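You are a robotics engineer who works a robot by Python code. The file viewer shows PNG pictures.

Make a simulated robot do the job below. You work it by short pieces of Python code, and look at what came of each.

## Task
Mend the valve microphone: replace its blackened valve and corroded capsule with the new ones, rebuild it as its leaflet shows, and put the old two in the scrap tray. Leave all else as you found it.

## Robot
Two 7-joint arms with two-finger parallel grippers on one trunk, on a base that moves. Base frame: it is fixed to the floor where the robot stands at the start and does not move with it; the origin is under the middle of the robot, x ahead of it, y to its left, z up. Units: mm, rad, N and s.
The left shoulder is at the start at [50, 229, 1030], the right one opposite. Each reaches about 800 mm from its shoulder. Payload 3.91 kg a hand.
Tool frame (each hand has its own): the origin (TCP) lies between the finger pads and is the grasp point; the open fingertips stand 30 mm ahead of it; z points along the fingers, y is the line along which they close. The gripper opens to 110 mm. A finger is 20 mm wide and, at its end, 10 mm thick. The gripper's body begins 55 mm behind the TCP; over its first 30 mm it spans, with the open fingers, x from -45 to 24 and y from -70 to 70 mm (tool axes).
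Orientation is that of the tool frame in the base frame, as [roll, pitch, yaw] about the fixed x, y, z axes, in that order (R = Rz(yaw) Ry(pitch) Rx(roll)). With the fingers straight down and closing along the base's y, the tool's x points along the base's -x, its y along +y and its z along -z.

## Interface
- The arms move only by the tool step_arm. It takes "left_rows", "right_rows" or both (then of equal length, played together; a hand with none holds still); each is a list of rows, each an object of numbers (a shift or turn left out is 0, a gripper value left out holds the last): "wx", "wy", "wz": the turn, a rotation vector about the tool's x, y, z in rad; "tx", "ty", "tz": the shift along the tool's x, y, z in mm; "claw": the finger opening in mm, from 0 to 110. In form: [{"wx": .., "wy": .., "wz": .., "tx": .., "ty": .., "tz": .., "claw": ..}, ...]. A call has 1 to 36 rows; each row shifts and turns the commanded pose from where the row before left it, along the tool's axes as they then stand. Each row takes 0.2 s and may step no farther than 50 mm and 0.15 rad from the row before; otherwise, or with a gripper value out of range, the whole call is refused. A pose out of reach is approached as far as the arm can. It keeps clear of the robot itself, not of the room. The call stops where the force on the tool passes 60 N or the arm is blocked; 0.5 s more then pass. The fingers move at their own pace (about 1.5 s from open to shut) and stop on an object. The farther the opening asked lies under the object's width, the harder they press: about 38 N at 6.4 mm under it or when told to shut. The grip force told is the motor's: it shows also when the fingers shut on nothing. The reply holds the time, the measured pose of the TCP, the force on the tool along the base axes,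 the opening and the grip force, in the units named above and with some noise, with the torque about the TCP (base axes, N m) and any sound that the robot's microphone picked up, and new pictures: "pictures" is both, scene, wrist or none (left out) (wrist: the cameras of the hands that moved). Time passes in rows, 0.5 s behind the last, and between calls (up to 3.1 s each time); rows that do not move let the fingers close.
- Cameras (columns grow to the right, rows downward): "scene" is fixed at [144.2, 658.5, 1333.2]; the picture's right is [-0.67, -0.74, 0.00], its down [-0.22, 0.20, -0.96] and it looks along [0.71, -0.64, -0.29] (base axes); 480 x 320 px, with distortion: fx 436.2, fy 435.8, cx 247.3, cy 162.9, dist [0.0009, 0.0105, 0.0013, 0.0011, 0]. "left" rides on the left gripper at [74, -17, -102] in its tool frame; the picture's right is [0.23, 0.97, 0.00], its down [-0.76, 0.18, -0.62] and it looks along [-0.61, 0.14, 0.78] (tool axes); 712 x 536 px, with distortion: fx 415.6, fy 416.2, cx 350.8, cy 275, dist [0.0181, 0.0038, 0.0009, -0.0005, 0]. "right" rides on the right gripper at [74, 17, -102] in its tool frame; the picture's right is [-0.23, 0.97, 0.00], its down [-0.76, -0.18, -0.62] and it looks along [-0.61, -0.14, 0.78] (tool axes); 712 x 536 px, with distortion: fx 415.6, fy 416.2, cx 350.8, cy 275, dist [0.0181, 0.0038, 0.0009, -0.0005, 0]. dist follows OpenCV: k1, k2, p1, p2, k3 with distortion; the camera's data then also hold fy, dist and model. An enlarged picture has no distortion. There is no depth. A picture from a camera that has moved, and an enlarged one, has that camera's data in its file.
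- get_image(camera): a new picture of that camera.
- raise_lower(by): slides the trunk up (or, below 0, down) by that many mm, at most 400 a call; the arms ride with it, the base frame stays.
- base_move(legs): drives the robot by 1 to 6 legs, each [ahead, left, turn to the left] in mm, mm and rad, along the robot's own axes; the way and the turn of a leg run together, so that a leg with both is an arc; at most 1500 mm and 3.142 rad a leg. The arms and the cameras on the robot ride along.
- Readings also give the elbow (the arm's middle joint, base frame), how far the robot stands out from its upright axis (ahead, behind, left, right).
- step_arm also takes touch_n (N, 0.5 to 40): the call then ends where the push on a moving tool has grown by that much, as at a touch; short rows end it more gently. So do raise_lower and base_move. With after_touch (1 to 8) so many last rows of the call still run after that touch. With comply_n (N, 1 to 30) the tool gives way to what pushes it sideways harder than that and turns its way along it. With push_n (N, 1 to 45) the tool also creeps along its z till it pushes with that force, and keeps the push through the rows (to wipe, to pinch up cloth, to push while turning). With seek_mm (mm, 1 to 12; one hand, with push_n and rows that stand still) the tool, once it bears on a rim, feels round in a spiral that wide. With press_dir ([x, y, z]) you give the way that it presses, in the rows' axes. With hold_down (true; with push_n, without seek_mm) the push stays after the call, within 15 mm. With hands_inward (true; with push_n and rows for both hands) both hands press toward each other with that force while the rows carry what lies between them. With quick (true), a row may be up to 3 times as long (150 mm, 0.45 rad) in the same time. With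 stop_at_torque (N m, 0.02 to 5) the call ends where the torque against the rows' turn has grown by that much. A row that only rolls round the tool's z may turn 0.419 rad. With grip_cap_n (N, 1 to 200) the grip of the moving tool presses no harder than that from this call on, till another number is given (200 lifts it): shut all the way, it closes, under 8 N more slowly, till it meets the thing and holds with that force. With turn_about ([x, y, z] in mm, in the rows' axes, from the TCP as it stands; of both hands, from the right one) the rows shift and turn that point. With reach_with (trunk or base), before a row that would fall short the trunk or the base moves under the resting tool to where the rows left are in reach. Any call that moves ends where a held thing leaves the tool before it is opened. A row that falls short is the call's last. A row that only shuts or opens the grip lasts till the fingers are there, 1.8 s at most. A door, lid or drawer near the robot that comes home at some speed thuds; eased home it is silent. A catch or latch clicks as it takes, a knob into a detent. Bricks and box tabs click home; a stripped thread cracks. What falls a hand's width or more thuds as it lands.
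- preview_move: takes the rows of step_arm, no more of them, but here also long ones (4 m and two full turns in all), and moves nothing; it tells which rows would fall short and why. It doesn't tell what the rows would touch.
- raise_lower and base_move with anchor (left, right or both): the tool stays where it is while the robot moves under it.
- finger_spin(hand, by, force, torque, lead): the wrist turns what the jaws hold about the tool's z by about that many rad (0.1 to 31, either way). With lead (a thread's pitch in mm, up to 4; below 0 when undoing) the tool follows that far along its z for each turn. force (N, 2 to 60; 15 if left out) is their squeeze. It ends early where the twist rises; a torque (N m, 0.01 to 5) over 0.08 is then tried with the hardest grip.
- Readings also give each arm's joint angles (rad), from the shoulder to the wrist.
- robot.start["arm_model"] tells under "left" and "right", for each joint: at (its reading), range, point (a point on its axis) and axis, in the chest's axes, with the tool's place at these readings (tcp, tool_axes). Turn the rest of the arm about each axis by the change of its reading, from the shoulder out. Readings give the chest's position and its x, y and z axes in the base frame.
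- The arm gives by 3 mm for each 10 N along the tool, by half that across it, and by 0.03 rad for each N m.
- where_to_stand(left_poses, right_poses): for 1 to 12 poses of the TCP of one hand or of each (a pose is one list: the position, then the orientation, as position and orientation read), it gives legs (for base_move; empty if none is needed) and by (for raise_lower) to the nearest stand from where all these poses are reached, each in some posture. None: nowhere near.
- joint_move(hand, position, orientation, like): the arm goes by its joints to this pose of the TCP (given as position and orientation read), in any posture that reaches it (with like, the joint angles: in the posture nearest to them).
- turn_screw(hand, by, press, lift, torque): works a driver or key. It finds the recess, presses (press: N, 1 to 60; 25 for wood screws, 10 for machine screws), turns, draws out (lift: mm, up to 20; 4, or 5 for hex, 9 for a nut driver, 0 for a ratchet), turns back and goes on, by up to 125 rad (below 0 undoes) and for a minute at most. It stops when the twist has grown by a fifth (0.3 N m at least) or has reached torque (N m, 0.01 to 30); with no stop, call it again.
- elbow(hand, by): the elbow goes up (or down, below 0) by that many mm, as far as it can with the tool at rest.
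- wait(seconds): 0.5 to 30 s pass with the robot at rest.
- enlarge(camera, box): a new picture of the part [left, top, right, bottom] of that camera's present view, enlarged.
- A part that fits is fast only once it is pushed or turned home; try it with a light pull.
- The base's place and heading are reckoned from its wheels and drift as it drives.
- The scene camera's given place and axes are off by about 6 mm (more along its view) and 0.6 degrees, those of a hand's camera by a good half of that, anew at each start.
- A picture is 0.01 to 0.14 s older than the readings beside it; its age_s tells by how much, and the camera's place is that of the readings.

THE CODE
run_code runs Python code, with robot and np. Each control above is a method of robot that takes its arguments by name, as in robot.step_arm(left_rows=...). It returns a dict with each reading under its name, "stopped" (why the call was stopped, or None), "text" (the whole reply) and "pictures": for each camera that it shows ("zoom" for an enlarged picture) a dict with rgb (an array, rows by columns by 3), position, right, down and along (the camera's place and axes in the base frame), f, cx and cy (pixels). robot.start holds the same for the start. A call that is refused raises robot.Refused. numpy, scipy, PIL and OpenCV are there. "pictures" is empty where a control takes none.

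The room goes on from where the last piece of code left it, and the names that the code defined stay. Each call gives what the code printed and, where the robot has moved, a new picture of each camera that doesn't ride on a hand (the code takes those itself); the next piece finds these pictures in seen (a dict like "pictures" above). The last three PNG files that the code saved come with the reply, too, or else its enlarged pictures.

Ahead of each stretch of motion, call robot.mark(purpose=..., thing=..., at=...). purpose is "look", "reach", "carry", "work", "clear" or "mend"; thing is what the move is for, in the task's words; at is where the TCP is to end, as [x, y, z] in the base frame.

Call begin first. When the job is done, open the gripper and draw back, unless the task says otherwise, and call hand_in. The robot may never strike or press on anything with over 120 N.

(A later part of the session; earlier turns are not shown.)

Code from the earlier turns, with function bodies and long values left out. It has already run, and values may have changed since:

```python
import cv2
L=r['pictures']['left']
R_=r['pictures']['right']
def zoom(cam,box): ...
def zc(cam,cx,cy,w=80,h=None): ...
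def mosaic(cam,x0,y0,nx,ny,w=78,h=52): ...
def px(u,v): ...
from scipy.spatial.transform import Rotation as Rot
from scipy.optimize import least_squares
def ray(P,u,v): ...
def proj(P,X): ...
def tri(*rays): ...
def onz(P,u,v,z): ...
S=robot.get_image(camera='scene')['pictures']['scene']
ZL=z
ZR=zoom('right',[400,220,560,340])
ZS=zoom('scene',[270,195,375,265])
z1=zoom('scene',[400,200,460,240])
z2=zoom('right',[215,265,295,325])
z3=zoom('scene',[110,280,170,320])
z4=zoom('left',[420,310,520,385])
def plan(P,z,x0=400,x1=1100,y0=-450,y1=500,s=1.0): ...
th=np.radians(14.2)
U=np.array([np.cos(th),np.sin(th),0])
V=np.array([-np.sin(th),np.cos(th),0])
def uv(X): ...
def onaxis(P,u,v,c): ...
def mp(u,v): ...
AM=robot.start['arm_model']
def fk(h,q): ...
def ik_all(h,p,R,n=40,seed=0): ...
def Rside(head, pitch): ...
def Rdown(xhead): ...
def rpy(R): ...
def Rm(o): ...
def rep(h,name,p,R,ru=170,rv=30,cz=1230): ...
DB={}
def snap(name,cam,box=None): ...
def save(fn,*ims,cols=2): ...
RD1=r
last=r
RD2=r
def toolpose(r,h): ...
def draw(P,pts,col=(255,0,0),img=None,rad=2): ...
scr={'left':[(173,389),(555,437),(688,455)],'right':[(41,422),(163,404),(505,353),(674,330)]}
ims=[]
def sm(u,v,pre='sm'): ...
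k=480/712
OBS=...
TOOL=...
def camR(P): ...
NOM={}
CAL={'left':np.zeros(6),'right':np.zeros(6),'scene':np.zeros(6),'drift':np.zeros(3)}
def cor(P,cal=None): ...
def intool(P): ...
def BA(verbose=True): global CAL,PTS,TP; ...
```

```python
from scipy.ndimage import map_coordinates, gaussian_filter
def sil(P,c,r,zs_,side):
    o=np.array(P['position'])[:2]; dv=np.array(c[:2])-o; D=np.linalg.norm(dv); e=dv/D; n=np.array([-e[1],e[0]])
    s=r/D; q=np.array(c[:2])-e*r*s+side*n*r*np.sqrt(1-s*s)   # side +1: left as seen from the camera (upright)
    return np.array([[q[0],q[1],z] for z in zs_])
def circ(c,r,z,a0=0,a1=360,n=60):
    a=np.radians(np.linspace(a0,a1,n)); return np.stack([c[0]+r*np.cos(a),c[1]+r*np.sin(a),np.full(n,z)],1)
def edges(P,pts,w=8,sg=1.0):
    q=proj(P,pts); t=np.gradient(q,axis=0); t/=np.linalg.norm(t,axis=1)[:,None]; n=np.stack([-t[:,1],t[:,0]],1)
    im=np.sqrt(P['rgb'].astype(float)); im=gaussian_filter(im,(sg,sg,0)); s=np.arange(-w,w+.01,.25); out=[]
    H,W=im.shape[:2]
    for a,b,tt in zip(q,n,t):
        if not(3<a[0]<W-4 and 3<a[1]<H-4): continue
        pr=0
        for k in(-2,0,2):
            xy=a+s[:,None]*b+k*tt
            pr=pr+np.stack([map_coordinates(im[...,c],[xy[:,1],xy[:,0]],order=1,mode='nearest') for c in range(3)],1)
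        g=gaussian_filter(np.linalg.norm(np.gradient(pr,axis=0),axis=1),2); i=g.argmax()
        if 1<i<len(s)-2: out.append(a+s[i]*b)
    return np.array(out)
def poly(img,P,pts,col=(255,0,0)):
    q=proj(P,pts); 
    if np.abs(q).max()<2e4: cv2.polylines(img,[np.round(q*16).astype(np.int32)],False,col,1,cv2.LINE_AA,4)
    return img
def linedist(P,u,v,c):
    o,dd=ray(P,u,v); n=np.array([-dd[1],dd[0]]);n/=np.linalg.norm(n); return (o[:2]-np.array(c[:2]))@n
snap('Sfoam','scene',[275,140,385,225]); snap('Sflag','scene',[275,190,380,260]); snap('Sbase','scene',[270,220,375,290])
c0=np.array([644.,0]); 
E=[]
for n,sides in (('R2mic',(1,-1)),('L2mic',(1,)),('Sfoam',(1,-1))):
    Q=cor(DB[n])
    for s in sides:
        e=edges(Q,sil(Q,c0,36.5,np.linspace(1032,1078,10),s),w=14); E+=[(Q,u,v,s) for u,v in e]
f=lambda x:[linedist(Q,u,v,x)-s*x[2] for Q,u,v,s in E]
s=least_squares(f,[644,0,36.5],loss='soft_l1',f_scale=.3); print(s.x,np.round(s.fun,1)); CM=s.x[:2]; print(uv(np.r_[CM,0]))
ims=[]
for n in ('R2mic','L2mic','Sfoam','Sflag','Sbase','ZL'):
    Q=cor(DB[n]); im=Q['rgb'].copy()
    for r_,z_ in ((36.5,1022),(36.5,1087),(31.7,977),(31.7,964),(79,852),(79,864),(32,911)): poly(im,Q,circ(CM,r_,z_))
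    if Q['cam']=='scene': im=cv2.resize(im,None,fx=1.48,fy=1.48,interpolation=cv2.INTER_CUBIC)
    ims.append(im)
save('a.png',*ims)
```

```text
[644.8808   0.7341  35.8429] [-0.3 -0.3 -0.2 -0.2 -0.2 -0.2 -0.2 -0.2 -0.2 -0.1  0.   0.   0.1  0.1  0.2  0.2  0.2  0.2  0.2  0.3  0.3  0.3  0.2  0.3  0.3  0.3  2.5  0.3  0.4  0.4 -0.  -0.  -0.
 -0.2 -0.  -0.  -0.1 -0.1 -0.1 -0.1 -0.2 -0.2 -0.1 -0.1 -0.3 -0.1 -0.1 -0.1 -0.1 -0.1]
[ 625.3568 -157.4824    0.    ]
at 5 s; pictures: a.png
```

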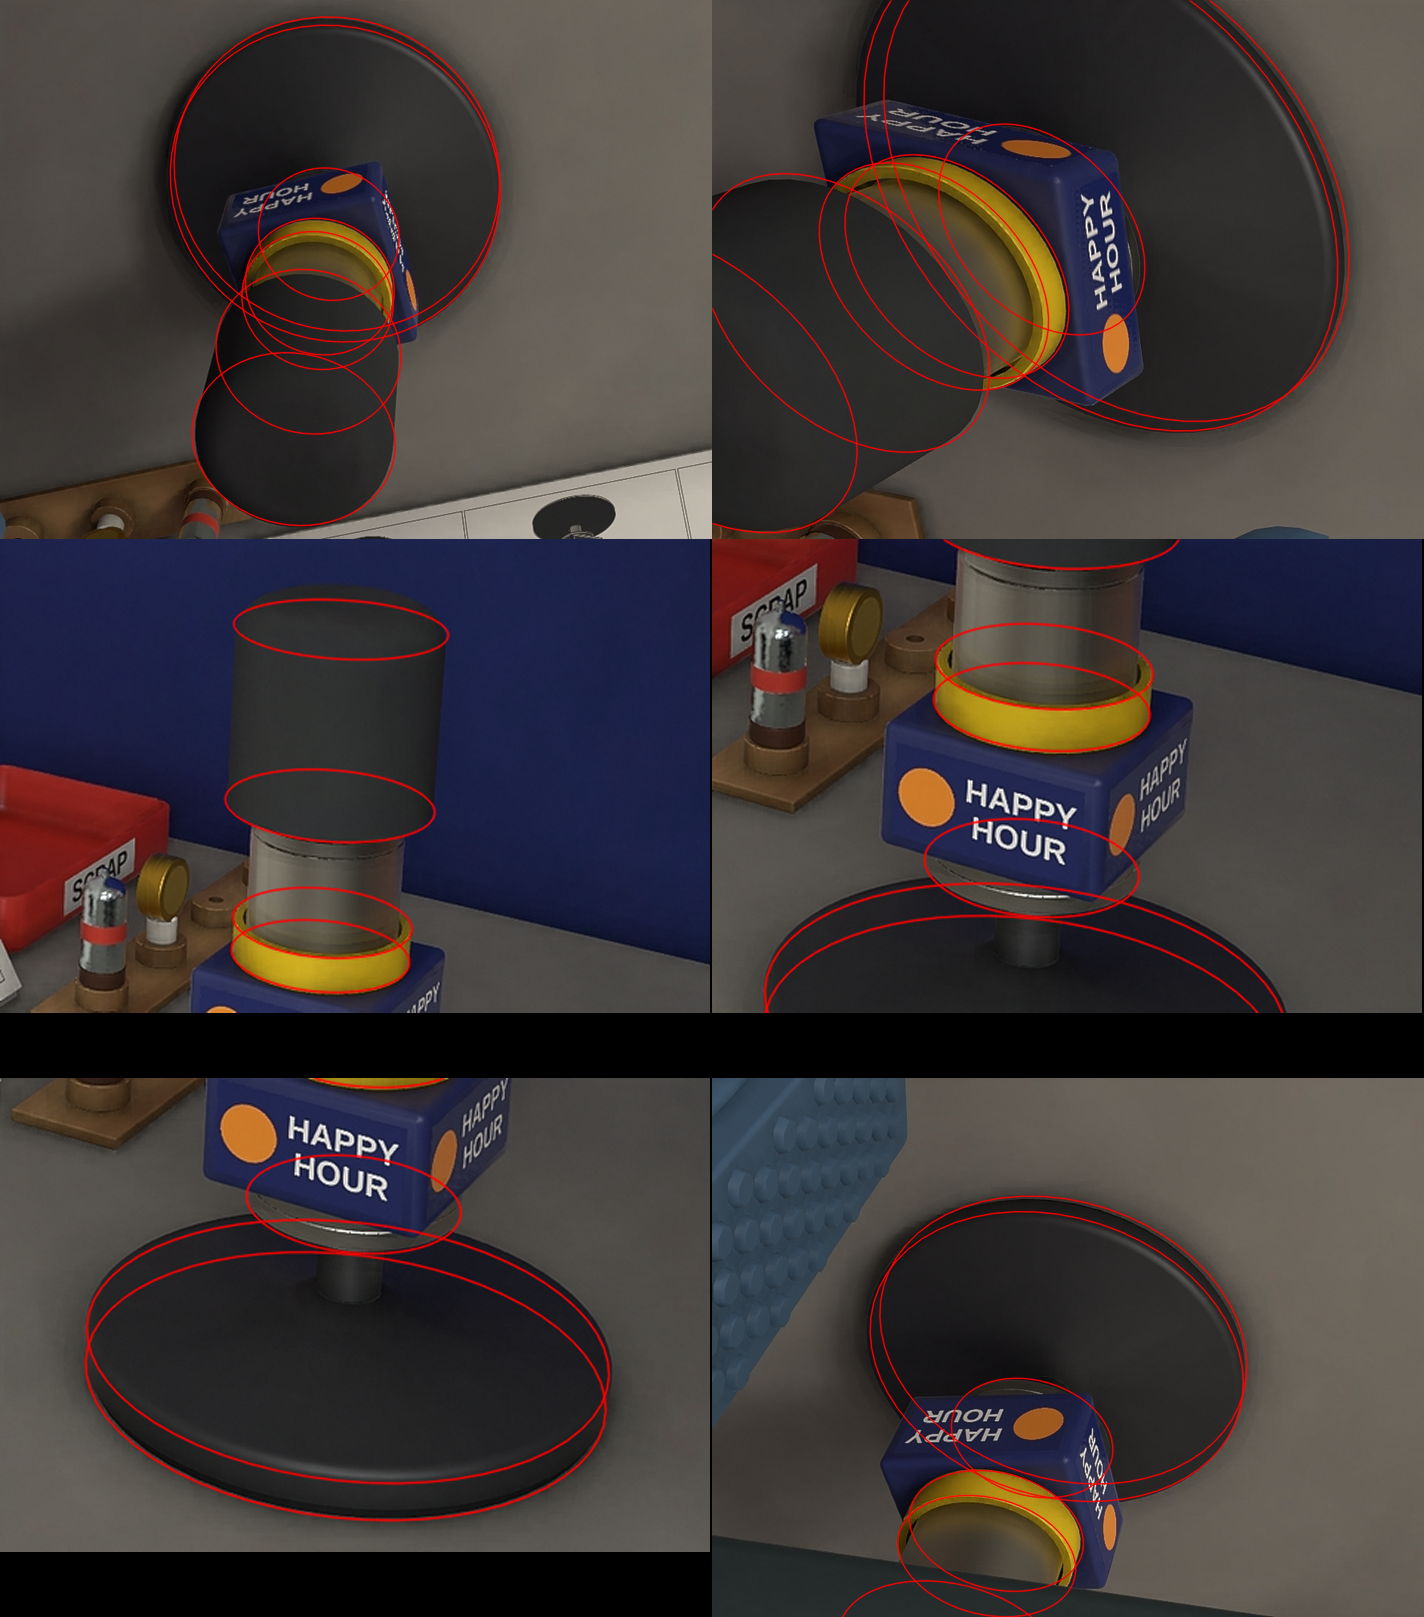

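```python
Q=cor(DB['L2mic'])
a,b=onz(Q,175,101,920),onz(Q,395,149,920); print(uv(a),uv(b),np.degrees(np.arctan2(*(b-a)[[1,0]])-th))
a,b=onz(Q,407,165,920),onz(Q,431,365,920); print(uv(a),uv(b),np.degrees(np.arctan2(*(b-a)[[1,0]])-th))
Q=cor(DB['ZL']); a,b=onz(Q,205,319,920),onz(Q,375,316,920); print(uv(a),uv(b),np.degrees(np.arctan2(*(b-a)[[1,0]])-th))
Q=cor(DB['ZS']); a,b=onz(Q,285/2,366/2,920),onz(Q,548/2,441/2,920); print(uv(a),uv(b),np.degrees(np.arctan2(*(b-a)[[1,0]])-th))
from scipy.spatial.transform import Slerp
from scipy.ndimage import gaussian_filter1d
def W(u,v,z): return u*U+v*V+np.array([0,0,z],float)
def RS(head,pitch=30): return Rside(th+np.radians(head),np.radians(pitch))
def RD(xh): return Rdown(th+np.radians(xh))
def path(p0,R0,c0,wps,step=36,rstep=0.125,blend=12,ease=True):
    """wps: (p,R or None,claw or None[,step]); returns poses along a rounded polyline"""
    P=[np.array(p0,float)];Rs=[R0];Cs=[c0];T=[0.]
    for w in wps:
        p=np.array(w[0],float) if w[0] is not None else P[-1]; R=w[1] if len(w)>1 and w[1] is not None else Rs[-1]; c=w[2] if len(w)>2 and w[2] is not None else Cs[-1]
        st=w[3] if len(w)>3 else step
        dt=max(np.linalg.norm(p-P[-1])/st,np.linalg.norm(Rot.from_matrix(Rs[-1].T@R).as_rotvec())/rstep,abs(c-Cs[-1])/16,1e-3)
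        P.append(p);Rs.append(R);Cs.append(c);T.append(T[-1]+dt)
    T=np.array(T);P=np.array(P); sl=Slerp(T,Rot.from_matrix(Rs)); sg=blend/20.
    pad=1.2*sg if ease else 0
    n=max(1,int(np.ceil(T[-1]+2*pad-1e-6))); ts=np.linspace(-pad,T[-1]+pad,n+1)[1:]
    ks=np.linspace(-1.2,1.2,13)*sg if ease else np.array([0.]); wk=np.cos(np.linspace(-1.2,1.2,13)/1.3*np.pi/2) if ease else np.array([1.]); wk=wk/wk.sum()
    out=[]
    for t in ts:
        tt=np.clip(t+ks,0,T[-1])
        out.append((np.array([np.interp(tt,T,P[:,i])@wk for i in range(3)]),sl(tt).mean(wk).as_matrix(),float(np.interp(tt,T,Cs)@wk)))
    return out
def torows(p0,R0,poses,claw=True):
    rows=[]
    for p,R,c in poses:
        t=R0.T@(p-p0); w=Rot.from_matrix(R0.T@R).as_rotvec()
        row=dict(tx=t[0],ty=t[1],tz=t[2],wx=w[0],wy=w[1],wz=w[2])
        if claw: row['claw']=min(110,max(0,c))
        rows.append({k:round(float(v),5) for k,v in row.items()}); p0,R0=p,R
    return rows
def jac(h,q):
    m=AM[h]; R=np.eye(3); t=np.zeros(3); ax=[];pts=[]
    for i in range(7):
        a=np.array(m['axis'][i]);a=a/np.linalg.norm(a);p=np.array(m['point'][i]); ax.append(R@a);pts.append(R@p+t)
        Ri=cv2.Rodrigues(a*(q[i]-m['at'][i]))[0]; t=t+R@(p-Ri@p); R=R@Ri
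    tcp=R@np.array(m['tcp'])+t
    J=np.array([np.r_[np.cross(a,tcp-p)/200,a] for a,p in zip(ax,pts)]).T
    return tcp,R@np.array(m['tool_axes']).T,J,pts[3]
def simarm(h,poses,q=None,show=4):
    q=np.array(last[h+'_joint angles'] if q is None else q,float); lo,hi=np.array(AM[h]['range']).T
    cp=np.array(last['chest position']); cR=np.array(last['chest axes']).T
    for k,(p,R,c) in enumerate(poses):
        pc=cR.T@(p-cp); Rc=cR.T@R
        for it in range(12):
            pp,RR,J,el=jac(h,q); e=np.r_[(pc-pp)/200,cv2.Rodrigues(Rc@RR.T)[0].ravel()]
            Ji=J.T@np.linalg.inv(J@J.T+1e-4*np.eye(6)); x=(q-(lo+hi)/2)/((hi-lo)/2)
            q=np.clip(q+Ji@e+(np.eye(7)-Ji@J)@(-0.03*x**5/((hi-lo)/2)),lo,hi)
        if k%show==show-1 or k==len(poses)-1: print(k,np.round(q,2),'elbow',np.round(uv(cR@el+cp)),'err %.1f'%(200*np.linalg.norm(e)))
    return q
MU,MV=uv(np.r_[CM,0])[:2]
p0,R0=toolpose(last,'left'); print(uv(p0))
ps=path(p0,R0,110,[(W(MU,MV+130,1130),RS(-90))])
q=simarm('left',ps)
print(robot.preview_move(left_rows=torows(p0,R0,ps))['text'])
for tgt in [(MU,MV+10,1060),(MU,MV+10,1160),(MU,MV+12,950),(740,-20,890),(740,100,890),(620,60,880),(520,0,890),(520,110,890)]:
    ps2=path(ps[-1][0],ps[-1][1],110,[(W(*tgt),)]); print(tgt); simarm('left',ps2,q,show=99)
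    print(robot.preview_move(left_rows=torows(p0,R0,ps+ps2[-1:]))['text'])
```

```text
[ 593.4674 -194.6279  920.    ] [ 592.0905 -129.0903  920.    ] 91.20354358955993
[ 596.0298 -125.9377  920.    ] [ 658.8705 -125.71    920.    ] 0.20759929116566106
[ 594.8867 -193.0564  920.    ] [ 594.9992 -127.3479  920.    ] 89.90188759078208
[ 659.2084 -129.8511  920.    ] [ 596.482  -130.8233  920.    ] -179.112068632039
[ 502.8212  159.2191 1409.1   ]
3 [ 2.39  0.45 -1.67  1.47  2.52 -1.78  1.45] elbow [ 414.  400. 1428.] err 0.0
7 [ 2.17  0.49 -1.67  1.56  2.51 -1.43  1.78] elbow [ 452.  411. 1376.] err 0.0
11 [ 1.93  0.52 -1.66  1.65  2.44 -1.03  2.08] elbow [ 479.  418. 1315.] err 0.0
15 [ 1.72  0.49 -1.71  1.7   2.33 -0.58  2.36] elbow [ 498.  410. 1257.] err 0.0
16 [ 1.7   0.48 -1.71  1.7   2.31 -0.55  2.38] elbow [ 499.  409. 1252.] err 0.0
every row is in reach
(np.float64(625.3567566116441), np.float64(-147.4823715405406), 1060)
5 [ 1.55  0.11 -1.75  1.41  2.18 -0.42  2.45] elbow [ 528.  296. 1209.] err 0.0
every row is in reach
(np.float64(625.3567566116441), np.float64(-147.4823715405406), 1160)
4 [ 1.75  0.12 -1.69  1.42  2.26 -0.53  2.56] elbow [ 523.  299. 1271.] err 0.0
every row is in reach
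(np.float64(625.3567566116441), np.float64(-145.4823715405406), 950)
7 [ 1.27  0.08 -1.72  1.27  2.11 -0.41  2.23] elbow [ 513.  287. 1124.] err 0.0
every row is in reach
(740, -20, 890)
8 [ 1.08  0.09 -1.38  0.67  2.27 -0.92  1.6 ] elbow [ 494.  290. 1077.] err 0.0
every row is in reach
(740, 100, 890)
9 [ 1.06  0.37 -1.34  0.84  2.32 -1.03  1.53] elbow [ 477.  377. 1078.] err 0.0
every row is in reach
(620, 60, 880)
8 [ 1.    0.61 -1.53  1.5   2.21 -0.6   1.78] elbow [ 441.  444. 1076.] err 0.0
every row is in reach
(520, 0, 890)
8 [ 1.24  0.55 -1.97  1.85  1.94 -0.12  2.25] elbow [ 474.  428. 1122.] err 0.0
every row is in reach
(520, 110, 890)
9 [ 0.99  0.92 -1.66  1.92  2.14 -0.42  1.82] elbow [ 387.  516. 1105.] err 0.0
every row is in reach
at 5 s; pictures: scene
```

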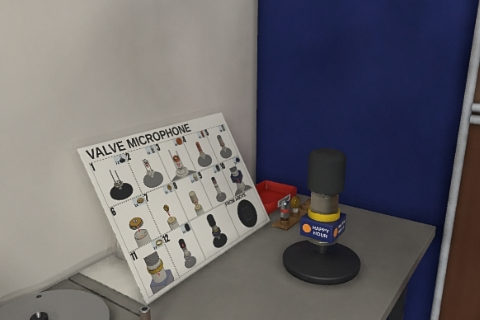

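```python
CMD={h:list(toolpose(last,h))+[110.] for h in('left','right')}
LOG=[]
def status(r,hs):
    for h in hs:
        p,R=toolpose(r,h); e=p-CMD[h][0]; er=Rot.from_matrix(R@CMD[h][1].T).as_rotvec(); F=np.array(r[h+'_wrist_force']); T=np.array(r[h+'_wrist_torque'])
        print('%s t=%.1f uvz'%(h,r['time_s']),np.round(uv(p),1),'err',np.round(uv(e),1),'rot',np.round(uv(er),3),'F',np.round(uv(F),1),'T',np.round(uv(T),2),'w',r[h+'_gripper_width'],'g',r[h+'_gripper_force'],'elb',np.round(uv(np.array(r[h+'_elbow']))),'q',np.round(r[h+'_joint angles'],2),'chest',r['chest position'][2])
    known=('time_s','left_','right_','trunk','robot x','stands','chest')
    ex=[l for l in r['text'].split('\n') if not l.startswith(known)]
    if ex or r['stopped']: print('  >>',r['stopped'],ex)
def go(h,wps,step=36,blend=12,hold=0,ease=True,claw=True,rstep=0.125,**kw):
    global last
    p0,R0,c0=CMD[h]; ps=path(p0,R0,c0,wps,step=step,blend=blend,ease=ease,rstep=rstep); ps+= [ps[-1]]*hold
    assert len(ps)<=36,len(ps)
    r=robot.step_arm(**{h+'_rows':torows(p0,R0,ps,claw)},**kw); last=r; LOG.append(r)
    if r['stopped']: CMD[h]=list(toolpose(r,h))+[ps[-1][2]]
    else: CMD[h]=list(ps[-1])
    status(r,[h]); return r
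def off(h,du=0,dv=0,dz=0): return CMD[h][0]+W(du,dv,dz)
def look(name,cam,X,w):
    """enlarge round a point in the base frame"""
    P=snap('tmp',cam); u,v=proj(cor(P),X)[0]; Wd,Ht=(480,320) if cam=='scene' else (712,536); h_=w*Ht/Wd
    u0=np.clip(u-w/2,0,Wd-w); v0=np.clip(v-h_/2,0,Ht-h_)
    return snap(name,cam,[u0,v0,u0+w,v0+h_])
Q=cor(DB['L1']); Q2=cor(DB['L2'])
for a,b in (((417,71),(398,33)),((393,152),(379,98)),((372,155),(364,104))): print('24V',uv(tri(ray(Q,*a),ray(Q2,*b))[0]))
robot.mark(purpose='reach',thing='foam cover',at=list(W(MU,MV+10,1062)))
r=go('left',[(W(MU,MV+130,1135),RS(-90)),(W(MU,MV+75,1100),)],pictures='wrist')
P=snap('L3','left'); p,R=toolpose(r,'left'); print(R.T@(r['pictures']['left']['position']-p),R.T@(P['position']-p))
save('a.png',P,look('L3z','left',W(MU,MV,1020),340))
```

```text
24V [504.9671 225.6757 906.0913]
24V [584.365  224.969  903.4084]
24V [608.1184 210.9222 861.6616]
left t=8.7 uvz [ 624.4  -82.6 1100.1] err [-0.9 -0.1  0.1] rot [-0.001 -0.002 -0.   ] F [-0.8  0.7  0.7] T [0.02 0.   0.  ] w 109.8 g 0.0 elb [ 517.  353. 1249.] q [ 1.68  0.3  -1.8   1.59  2.34 -0.44  2.37] chest 1222.5
  >> None ["left joints allow a turn about the tool's z of: [5.585, -0.873]"]
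[  75.6456  -17.7949 -100.9771] [  75.6456  -17.7949 -100.9771]
at 9 s; pictures: scene, a.png
```

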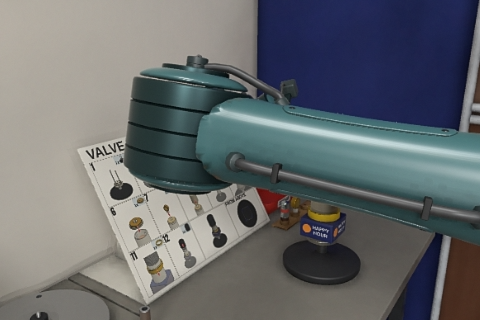

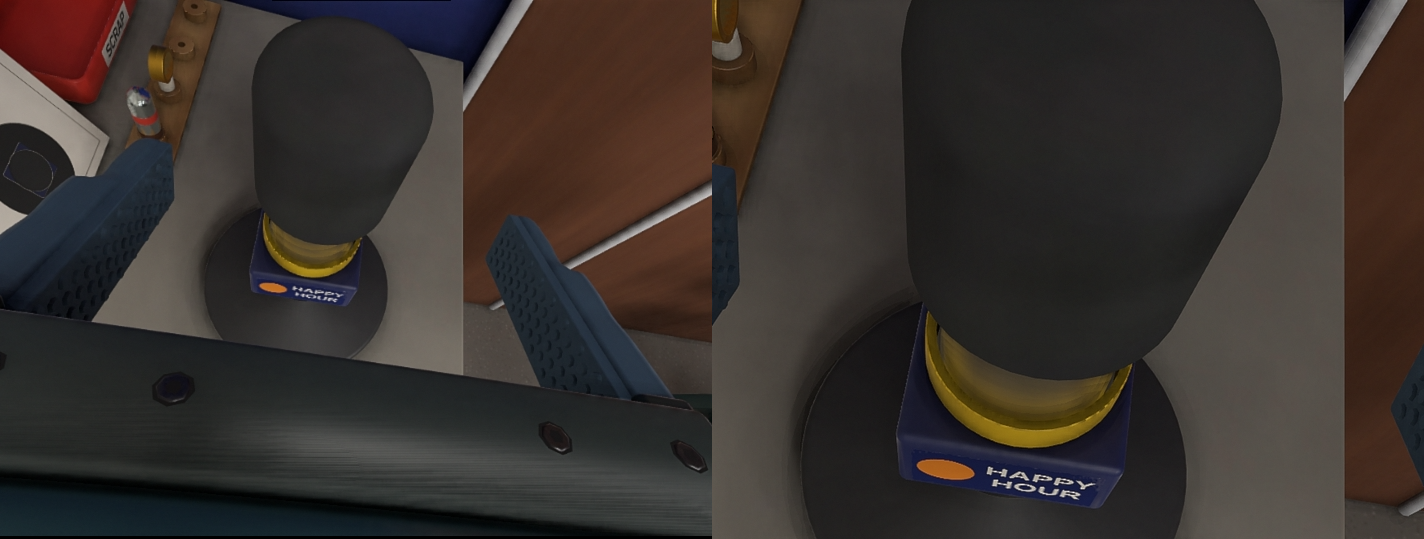

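```python
snap('L3a','left',[70,0,230,120]); snap('L3b','left',[50,80,190,185]); snap('L3c','left',[230,200,390,320]); snap('L3d','left',[400,20,520,110]);snap('L3foam','left',[190,0,530,256])
ims=[]
for n in('L3a','L3b','L3c','L3d'):
    ims.append(draw(cor(DB[n]),list(PTS.values()),rad=1))
    print(n,{k:np.round(proj(cor(DB[n]),v)[0],1).tolist() for k,v in PTS.items() if (0<proj(cor(DB[n]),v)[0]).all() and (proj(cor(DB[n]),v)[0]<[712,539]).all()})
save('a.png',*ims)
```

```text
L3a {'hole3': [510.0, 212.6], 'lab1': [188.4, 316.6]}
L3b {'LRo': [313.8, 314.0], 'LRi': [269.7, 331.6]}
L3c {'dotA': [575.8, 369.3], 'dotB': [213.3, 411.8]}
L3d {'tcorner': [392.7, 273.8]}
at 9 s; pictures: a.png
```

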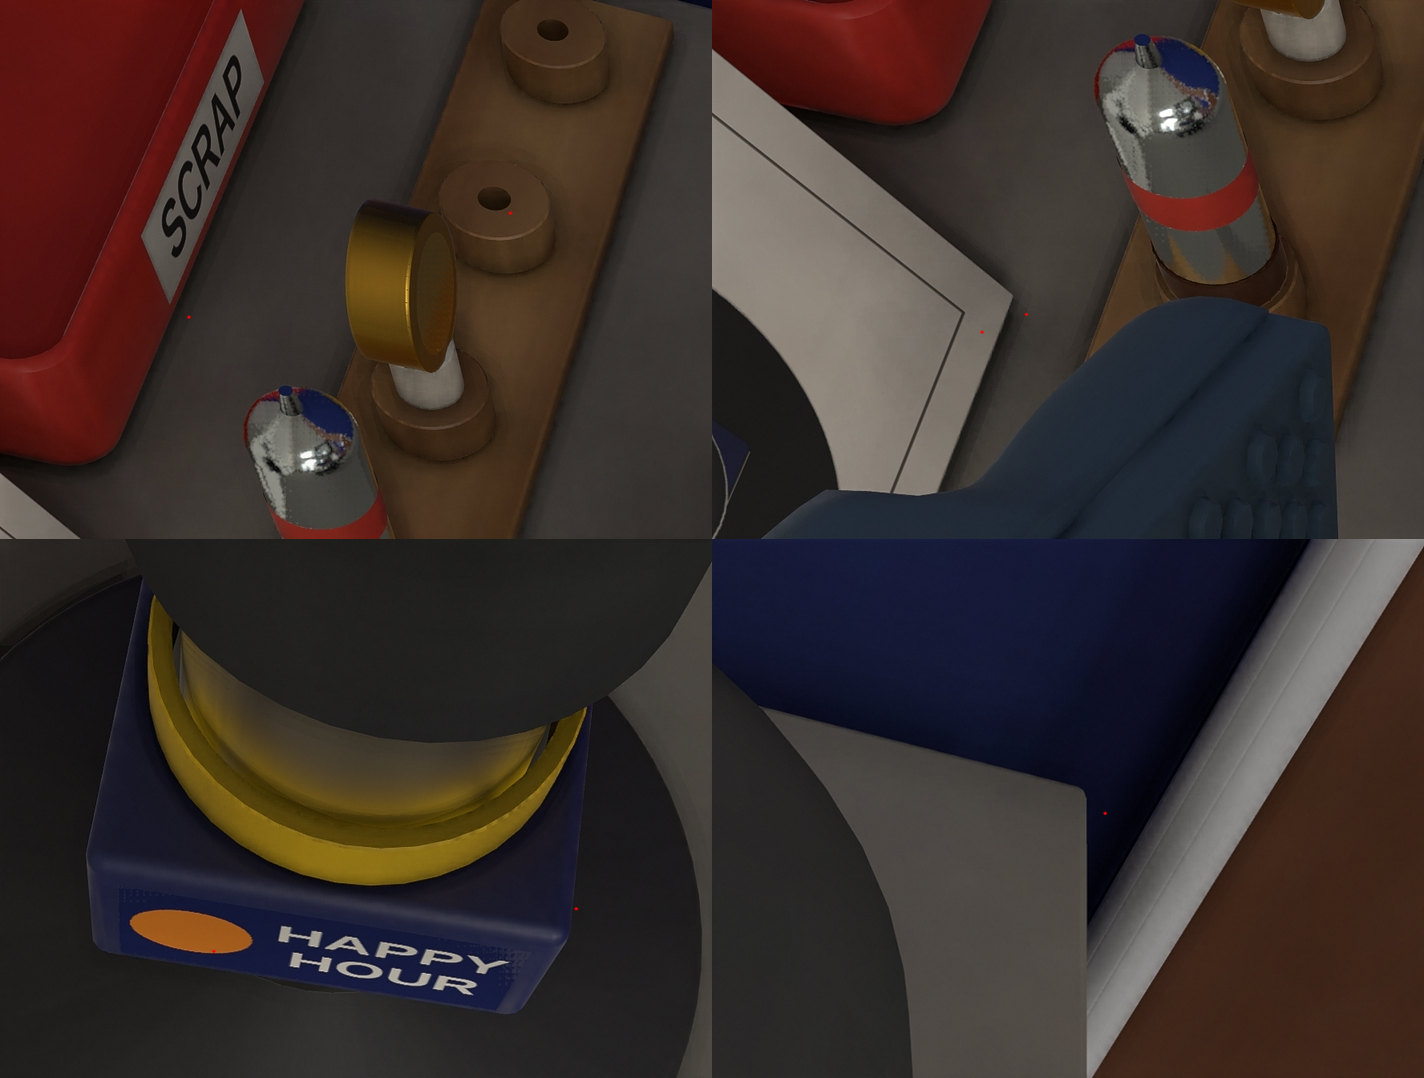

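```python
OBS['hole3'].append(('L3a',494,198.5)); OBS['lab1'].append(('L3a',170,305)); OBS['LRo'].append(('L3b',301,295)); OBS['LRi'].append(('L3b',252.5,313))
OBS['dotB'].append(('L3c',190.5,392)); OBS['tcorner'].append(('L3d',373,251))
OBS['lab2']=[('L3a',141,236),('R2rack',352,286),sm(1248,595)]
OBS['lab3']=[('L3a',241,9),('R2rack',195,314),sm(1325,546)]
OBS['post1']=OBS['post1'][:3]
ST={}
def skey(P): return (P['cam'],)+tuple(np.round(P['position'],1))
def cor(P,cal=None,st=None):
    cal=CAL if cal is None else cal; st=ST if st is None else st
    c=cal[P['cam']]
    if not P.get('tool') and skey(P) in st: c=c+st[skey(P)]
    Rc=camR(P); pos=np.array(P['position'])+Rc@c[3:]; Rc=Rc@cv2.Rodrigues(c[:3])[0]
    if P.get('era',1)==0:
        dd=cal['drift']; Rz=cv2.Rodrigues(np.array([0,0,dd[2]]))[0]; pos=Rz@pos+[dd[0],dd[1],0]; Rc=Rz@Rc
    Q=dict(P); Q.update(position=pos,right=Rc[:,0],down=Rc[:,1],along=Rc[:,2]); return Q
def intool(P):
    t,Rc=NOM[P['cam']]; Q=dict(P); Q.update(position=t,right=Rc[:,0],down=Rc[:,1],along=Rc[:,2],era=1,tool=True); return Q
def BA(verbose=True):
    global CAL,PTS,TP,ST
    names=list(OBS); X0=[tri(*[ray(cor(DB[p]),u,v) for p,u,v in OBS[n]])[0] for n in names]
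    sk=sorted({skey(DB[p]) for n in names for p,u,v in OBS[n] if DB[p]['cam']!='scene'})
    tn=['s1','s2','tip']; T0=[[23,25,-65],[23,47,-65],[10,55.5,30]]; n0=30+3*len(names)
    x0=np.r_[CAL['left'],CAL['right'],CAL['scene'],CAL['drift'],np.ravel(T0),np.ravel(X0),np.zeros(6*len(sk))]
    def un(x): return {'left':x[:6],'right':x[6:12],'scene':x[12:18],'drift':x[18:21]},dict(zip(tn,x[21:30].reshape(-1,3))),dict(zip(names,x[30:n0].reshape(-1,3))),dict(zip(sk,x[n0:].reshape(-1,6)))
    def f(x,lab=False):
        cal,tp,pts,st=un(x); res=[];labs=[];cache={}
        for n in names:
            for p,u,v in OBS[n]:
                if p not in cache: cache[p]=cor(DB[p],cal,st)
                Q=cache[p]; res+=list((proj(Q,pts[n])[0]-[u,v])/Q['f']/0.0008); labs.append((n,p))
        for p,u,v,n,sx,sy in TOOL:
            Q=cor(intool(DB[p]),cal,st); res+=list((proj(Q,tp[n]*[sx,sy,1])[0]-[u,v])/Q['f']/(0.0015 if n=='tip' else 0.0007)); labs.append((n,p))
        if lab: return labs,np.reshape(res,(-1,2))
        pr=np.r_[cal['left'][:3]/.005,cal['left'][3:]/3,cal['right'][:3]/.005,cal['right'][3:]/3,cal['scene'][:3]/.012,cal['scene'][3:]/8,cal['drift']/[4,4,.008],(tp['tip']-[10,55.5,30])/[1,.8,.7],(x[n0:].reshape(-1,6)/[.0015,.0015,.0015,.7,.7,.7]).ravel()]
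        return np.r_[res,pr]
    s=least_squares(f,x0,loss='soft_l1',f_scale=2,x_scale='jac',max_nfev=25)
    CAL,TP,PTS,ST=un(s.x); sd=np.sqrt(np.diag(np.linalg.inv(s.jac.T@s.jac)))
    if verbose:
        for i,(kk,vv) in enumerate(CAL.items()): print(kk,np.round(vv,4),'sd',np.round(sd[i*6:i*6+len(vv)],4))
        print(TP)
        for kk in ST: print(np.array(kk[1:]),kk[0],ST[kk])
        for i,n in enumerate(names): print(n,np.round(uv(PTS[n]),1),np.round(sd[30+3*i:33+3*i],1))
        labs,rr=f(s.x,True)
        print('rms',np.sqrt((rr**2).mean()))
        for l,e in zip(labs,rr):
            if np.abs(e).max()>2: print(l,e)
BA()
def fitcyl(views,c0,r0,z0,z1,w=14,fixr=False,show=True):
    E=[]
    for n,sides in views:
        Q=cor(DB[n])
        for s in sides:
            e=edges(Q,sil(Q,c0,r0,np.linspace(z0,z1,10),s),w=w); E+=[(Q,u,v,s,n) for u,v in e]
    f=lambda x:[linedist(Q,u,v,x)-s*x[2] for Q,u,v,s,n in E]+[(x[2]-r0)*(10 if fixr else .01),(x[0]-c0[0])*.02,(x[1]-c0[1])*.02]
    s=least_squares(f,[c0[0],c0[1],r0],loss='soft_l1',f_scale=.3)
    if show:
        print('cyl uv',np.round(uv(np.r_[s.x[:2],0])[:2],2),'r %.2f'%s.x[2])
        for n,sides in views:
            for sd in sides: print('  ',n,sd,np.round([e for e,k in zip(s.fun,E) if k[4]==n and k[3]==sd],1))
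    return s.x
x=fitcyl([('R2mic',(1,-1)),('L2mic',(1,)),('Sfoam',(1,-1)),('L3foam',(1,-1))],CM,35.8,1034,1076,w=22)
```

```text
left [0.0004 0.0027 0.0072 1.4337 0.9234 6.8892] sd [0.0016 0.0012 0.0008 0.1926 0.4845 1.2431]
right [-0.006  -0.002   0.0011 -0.7682  3.5082  0.6555] sd [0.0017 0.0014 0.0007 0.2195 0.4885 1.3057]
scene [-0.0073 -0.0103 -0.0076  5.0055  4.6045  5.5913] sd [0.0031 0.0022 0.0025 2.2468 3.0224 2.5365]
drift [-2.8428 -1.2093  0.0013] sd [1.3322 1.7417 0.0023]
{'s1': array([ 22.719 ,  25.9504, -65.4037]), 's2': array([ 22.8795,  47.0993, -65.5253]), 'tip': array([ 9.8806, 56.639 , 29.4798])}
[ 261.4   88.2 1321.7] left [ 0.0005  0.0001 -0.0004  0.1915 -0.1002  0.3678]
[ 381.1  244.  1511.5] left [-0.0011  0.0005  0.0002 -0.1843  0.5527  0.1214]
[ 630.4  125.6 1216.1] left [-0.0007 -0.0006  0.0006  0.2781  0.4862 -0.3014]
[ 197.1  -86.8 1341.8] right [ 0.0001 -0.001  -0.0005 -0.2941 -0.0881 -0.076 ]
[ 360.1   57.1 1532. ] right [ 0.0001 -0.0011 -0.0006 -0.4027 -0.0137 -0.0018]
dotA [ 593.6 -141.   940.8] [1.  0.9 1.8]
dotB [ 648.7 -124.8  940.3] [0.9 0.8 1.7]
LLo [820.8 149.2 853.8] [1.6 1.1 2.3]
LLi [824.2 140.4 860.7] [1.6 1.  2.3]
LRo [ 823.5 -273.   853.7] [1.9 1.3 2.6]
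LRi [ 826.2 -262.8  860.7] [1.9 1.3 2.5]
g1 [868.9  60.6 936.6] [1.8 1.  2.2]
g2 [868.9 -20.3 936.8] [1.8 0.9 2.2]
a11 [835.5 100.5 880.9] [1.6 1.  2.3]
a6 [879.5 100.9 957.6] [1.8 1.  2.1]
a7 [881.4  20.  959.2] [1.8 0.9 2.1]
post1 [744.6 218.8 917.2] [1.3 1.1 2.1]
hole3 [ 786.7 -393.9  863.9] [1.8 1.8 2.4]
lab1 [ 845.7 -349.8  856.8] [2.2 1.7 2.7]
tcorner [ 471.7 -489.9  849. ] [1.1 2.  2.1]
lab2 [ 846.4 -350.1  874.1] [2.2 1.7 2.5]
lab3 [ 846.8 -420.7  873.8] [2.3 1.9 2.5]
rms 0.529549314144598
('g1', 'L2leaf') [-2.6125 -1.3126]
cyl uv [ 629.28 -159.9 ] r 36.07
   R2mic 1 [0.  0.1 0.  0.1 0.  0.1 0.  0.1 0.1 0.1]
   R2mic -1 [0.1 0.1 0.1 0.1 0.2 0.2 0.2 0.2 0.2 0.2]
   L2mic 1 [-0.1 -0.1 -0.1 -0.1 -0.1 -0.1 -0.1  1.1 -0.1 -0.1]
   Sfoam 1 [-0.1 -0.2 -0.1 -0.2 -0.1 -0.2 -0.1 -0.2 -0.1 -0.2]
   Sfoam -1 [-0.2 -0.3 -0.2 -0.2 -0.4 -0.4 -0.2 -0.2 -0.2 -0.2]
   L3foam 1 [0.2 0.2 0.2 0.2 0.2 0.2 0.2 0.2 0.2 0.2]
   L3foam -1 [0.3 0.3 0.4 0.4 0.3]
at 9 s; pictures: none, as the robot has not moved
```

```python
CM=x[:2]; MU,MV=uv(np.r_[CM,0])[:2]
def camtool(P):
    """tool pose implied by a (corrected) hand picture"""
    Q=cor(P); T=cor(intool(P)); R=camR(Q)@camR(T).T; return Q['position']-R@T['position'],R
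def camoff(h,P=None):
    P=snap('tmp',h) if P is None else P
    p,R=camtool(P); print(h,'cam-tcp',np.round(uv(p),1),'minus cmd',np.round(uv(p-CMD[h][0]),2),np.round(uv(Rot.from_matrix(R@CMD[h][1].T).as_rotvec()),4)); return p,R
camoff('left',DB['L3'])
```

```text
left cam-tcp [ 624.7  -83.3 1101. ] minus cmd [-0.62 -0.82  0.99] [ 0.0031 -0.0018 -0.002 ]
at 9 s; pictures: none, as the robot has not moved
```

```python
def grip(h,c,cap=None,hold=2,**kw):
    global last
    if cap: kw['grip_cap_n']=cap
    r=robot.step_arm(**{h+'_rows':[{'claw':c}]+[{}]*hold},**kw); last=r; LOG.append(r); CMD[h][2]=c; status(r,[h]); return r
LU,LV=MU+0.7,MV+0.8     # left hand's command for the axis
G={}
G['foam']=W(LU,LV+8,1060)
r=go('left',[(G['foam'],None,88)],step=22)
camoff('left')
P=snap('L4','left')
x=fitcyl([('L4',(1,-1))],CM,36,1035,1070,w=8,fixr=True)
save('a.png',P)
```

```text
left t=10.7 uvz [ 630.2 -150.6 1060.4] err [0.2 0.5 0.4] rot [ 0.001 -0.001 -0.006] F [-0.2  0.9  0.4] T [ 0.01  0.03 -0.05] w 88.3 g 0.1 elb [ 530.  288. 1220.] q [ 1.58  0.08 -1.8   1.37  2.3  -0.41  2.35] chest 1222.5
  >> None ["left joints allow a turn about the tool's z of: [5.585, -1.047]"]
left cam-tcp [ 629.8 -151.2 1060.2] minus cmd [-0.17 -0.14  0.17] [ 0.0021 -0.0022 -0.0043]
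cyl uv [ 629.68 -158.69] r 36.00
   L4 1 [ 0. -0.  0.  0. -0. -0.  0. -0.  0. -0.]
   L4 -1 [-0.  0. -0.  0. -0.  0.  0. -0.  0. -0.]
at 11 s; pictures: scene, a.png
```

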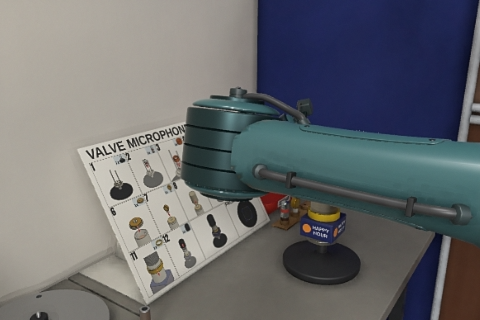

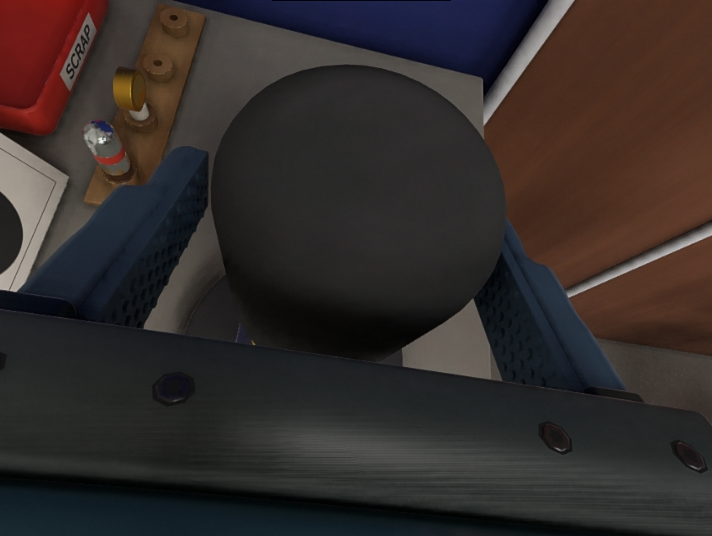

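```python
r=grip('left',60,cap=20)
robot.mark(purpose='work',thing='foam cover',at=list(off('left',dz=15)))
r=go('left',[(off('left',dz=15),)],step=4,ease=False,touch_n=10,claw=False)
save('a.png',snap('tmp','left'),zoom('scene',[275,190,380,290]))
```

```text
left t=12.3 uvz [ 630.6 -151.1 1060.3] err [ 0.6 -0.   0.3] rot [ 0.003 -0.002  0.002] F [0.5 0.6 0.6] T [-0.01 -0.02  0.02] w 71.4 g 17.9 elb [ 526.  290. 1221.] q [ 1.58  0.08 -1.8   1.37  2.3  -0.4   2.36] chest 1222.5
  >> None ["left joints allow a turn about the tool's z of: [5.585, -1.047]"]
left t=13.5 uvz [ 629.8 -151.1 1077. ] err [-0.2 -0.   2. ] rot [ 0.001 -0.001  0.002] F [-0.3 -0.3  0.1] T [-0.03  0.02 -0.02] w 71.4 g 17.9 elb [ 525.  288. 1231.] q [ 1.62  0.08 -1.81  1.38  2.34 -0.41  2.37] chest 1221.2
  >> None ["left joints allow a turn about the tool's z of: [5.585, -0.873]"]
at 14 s; pictures: scene, a.png
```

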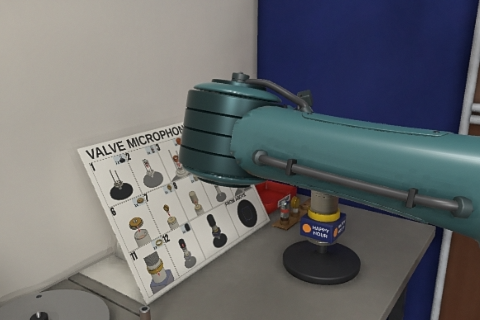

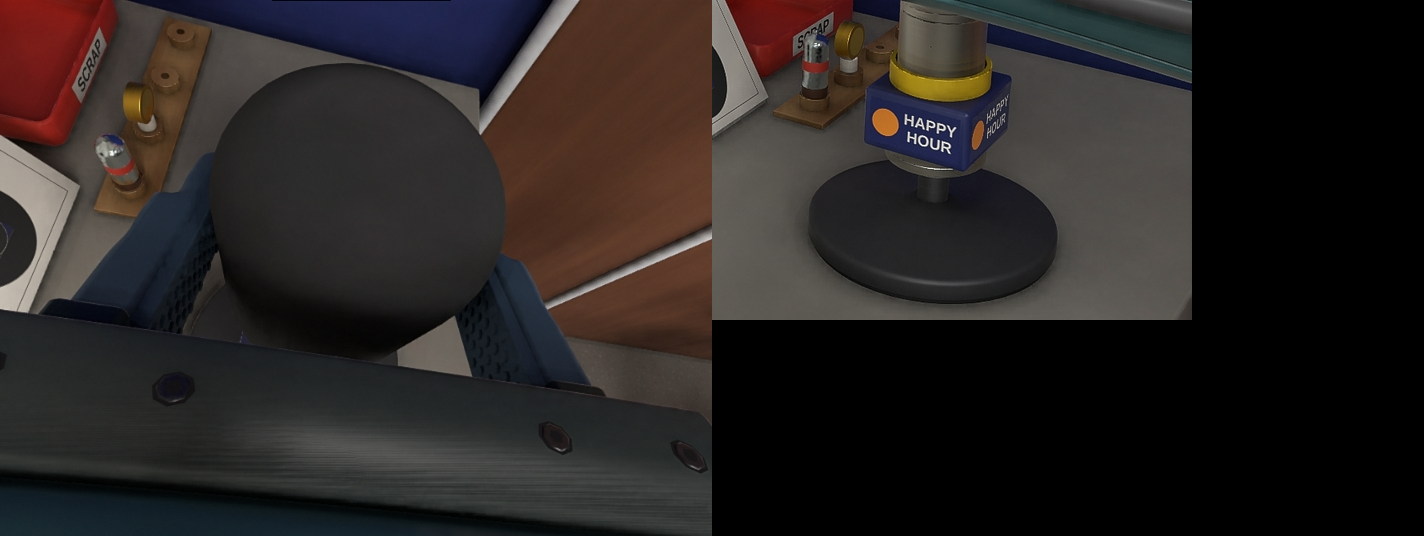

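```python
ZT=850.
PK={}
robot.mark(purpose='carry',thing='foam cover',at=list(W(728,-42,890)))
wp=[(W(LU,LV+8,1152),None,None,22),(W(715,-55,1140),),(W(728,-42,1050),),(W(728,-42,899),)]
p0,R0,c0=CMD['left']; print(robot.preview_move(left_rows=torows(p0,R0,path(p0,R0,c0,wp+[(W(728,-42,885),)])))['text'])
r=go('left',wp,claw=False)
camoff('left')
save('a.png',snap('tmp','left'),snap('Rg','right',[235,100,405,255]),zoom('scene',[200,135,380,295]))
```

```text
every row is in reach
left t=17.2 uvz [728.3 -40.9 899. ] err [0.3 1.1 0. ] rot [ 0.001 -0.001  0.   ] F [ 0.1 -0.8 -1. ] T [0.01 0.02 0.01] w 71.4 g 18.4 elb [ 496.  291. 1090.] q [ 1.13  0.1  -1.5   0.77  2.36 -0.82  1.65] chest 1220.1
  >> None ["left joints allow a turn about the tool's z of: [4.712, -1.396]"]
left cam-tcp [727.3 -40.7 899.6] minus cmd [-0.71  1.31  0.62] [ 0.0033 -0.001   0.0005]
at 17 s; pictures: scene, a.png
```

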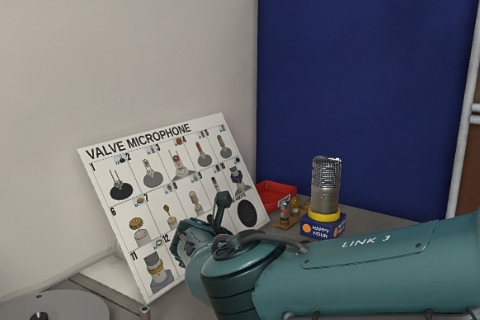

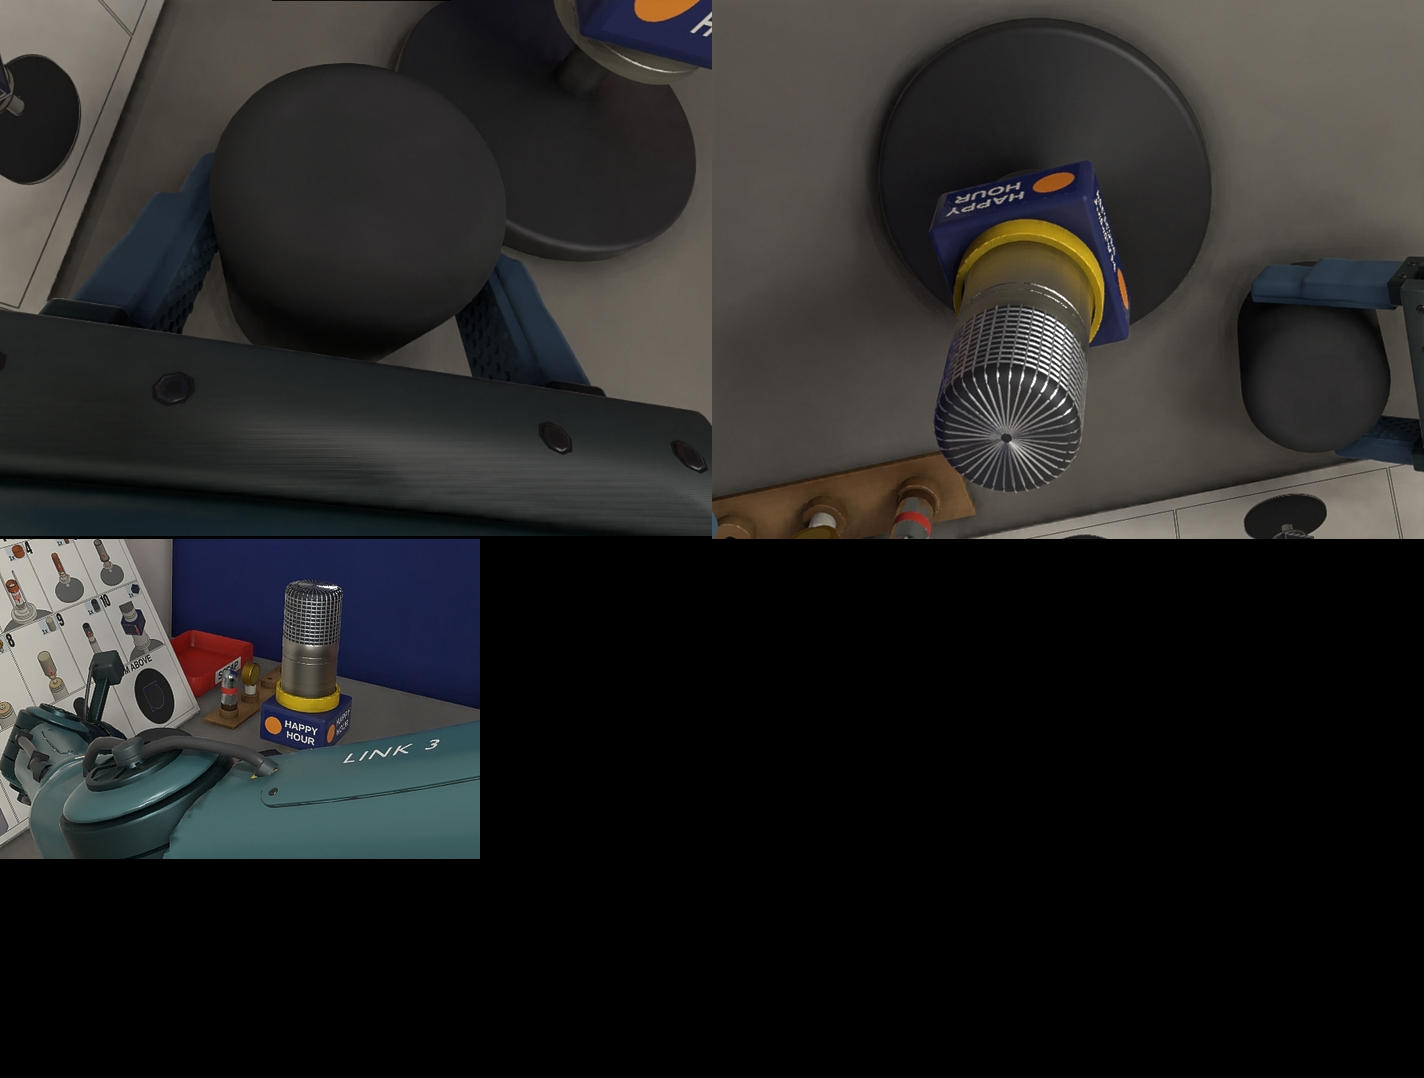

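```python
snap('hold_foam','left')
r=go('left',[(off('left',dz=-15),)],step=1.5,ease=False,touch_n=3,claw=False)
camoff('left')
look('Sgr','scene',W(MU,MV,1030),135)
Q=cor(DB['Sgr']); im=cv2.resize(Q['rgb'],None,fx=2,fy=2,interpolation=cv2.INTER_CUBIC)
def ruler(Q,c,r,zs_,sc=1,im=None,a=None):
    im=cv2.resize(Q['rgb'],None,fx=sc,fy=sc,interpolation=cv2.INTER_CUBIC) if im is None else im
    o=np.array(Q['position'])[:2]-np.array(c[:2]); o/=np.linalg.norm(o)
    for z in zs_:
        u,v=(proj(Q,np.r_[np.array(c[:2])+r*o,z])[0]+.5)*sc-.5
        cv2.line(im,(int(u-8),int(round(v))),(int(u+8),int(round(v))),(255,0,0),1); cv2.putText(im,str(z),(int(u+10),int(v+4)),0,.4,(0,255,0),1)
    return im
save('a.png',ruler(Q,CM,27.3,range(960,1100,10),2),snap('tmp','left'))
```

```text
left t=19.5 uvz [728.  -41.1 890.5] err [0. 0. 0.] rot [0. 0. 0.] F [-0.2 -0.6  0.5] T [-0.    0.03 -0.01] w 71.4 g 18.3 elb [ 498.  285. 1083.] q [ 1.11  0.08 -1.49  0.72  2.36 -0.83  1.62] chest 1220.1
  >> stopped in row 9 (left hand): the force on the tool changed by as much as was asked; the commanded pose now lies on the row's line, as far along as the tool got ["left joints allow a turn about the tool's z of: [4.712, -1.571]", "stopped in row 9 (left hand): the force on the tool changed by as much as was asked; the commanded pose now lies on the row's line, as far along as the tool got"]
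left cam-tcp [727.7 -41.5 890.3] minus cmd [-0.22 -0.35 -0.2 ] [ 0.0008 -0.0002 -0.0001]
at 19 s; pictures: scene, a.png
```

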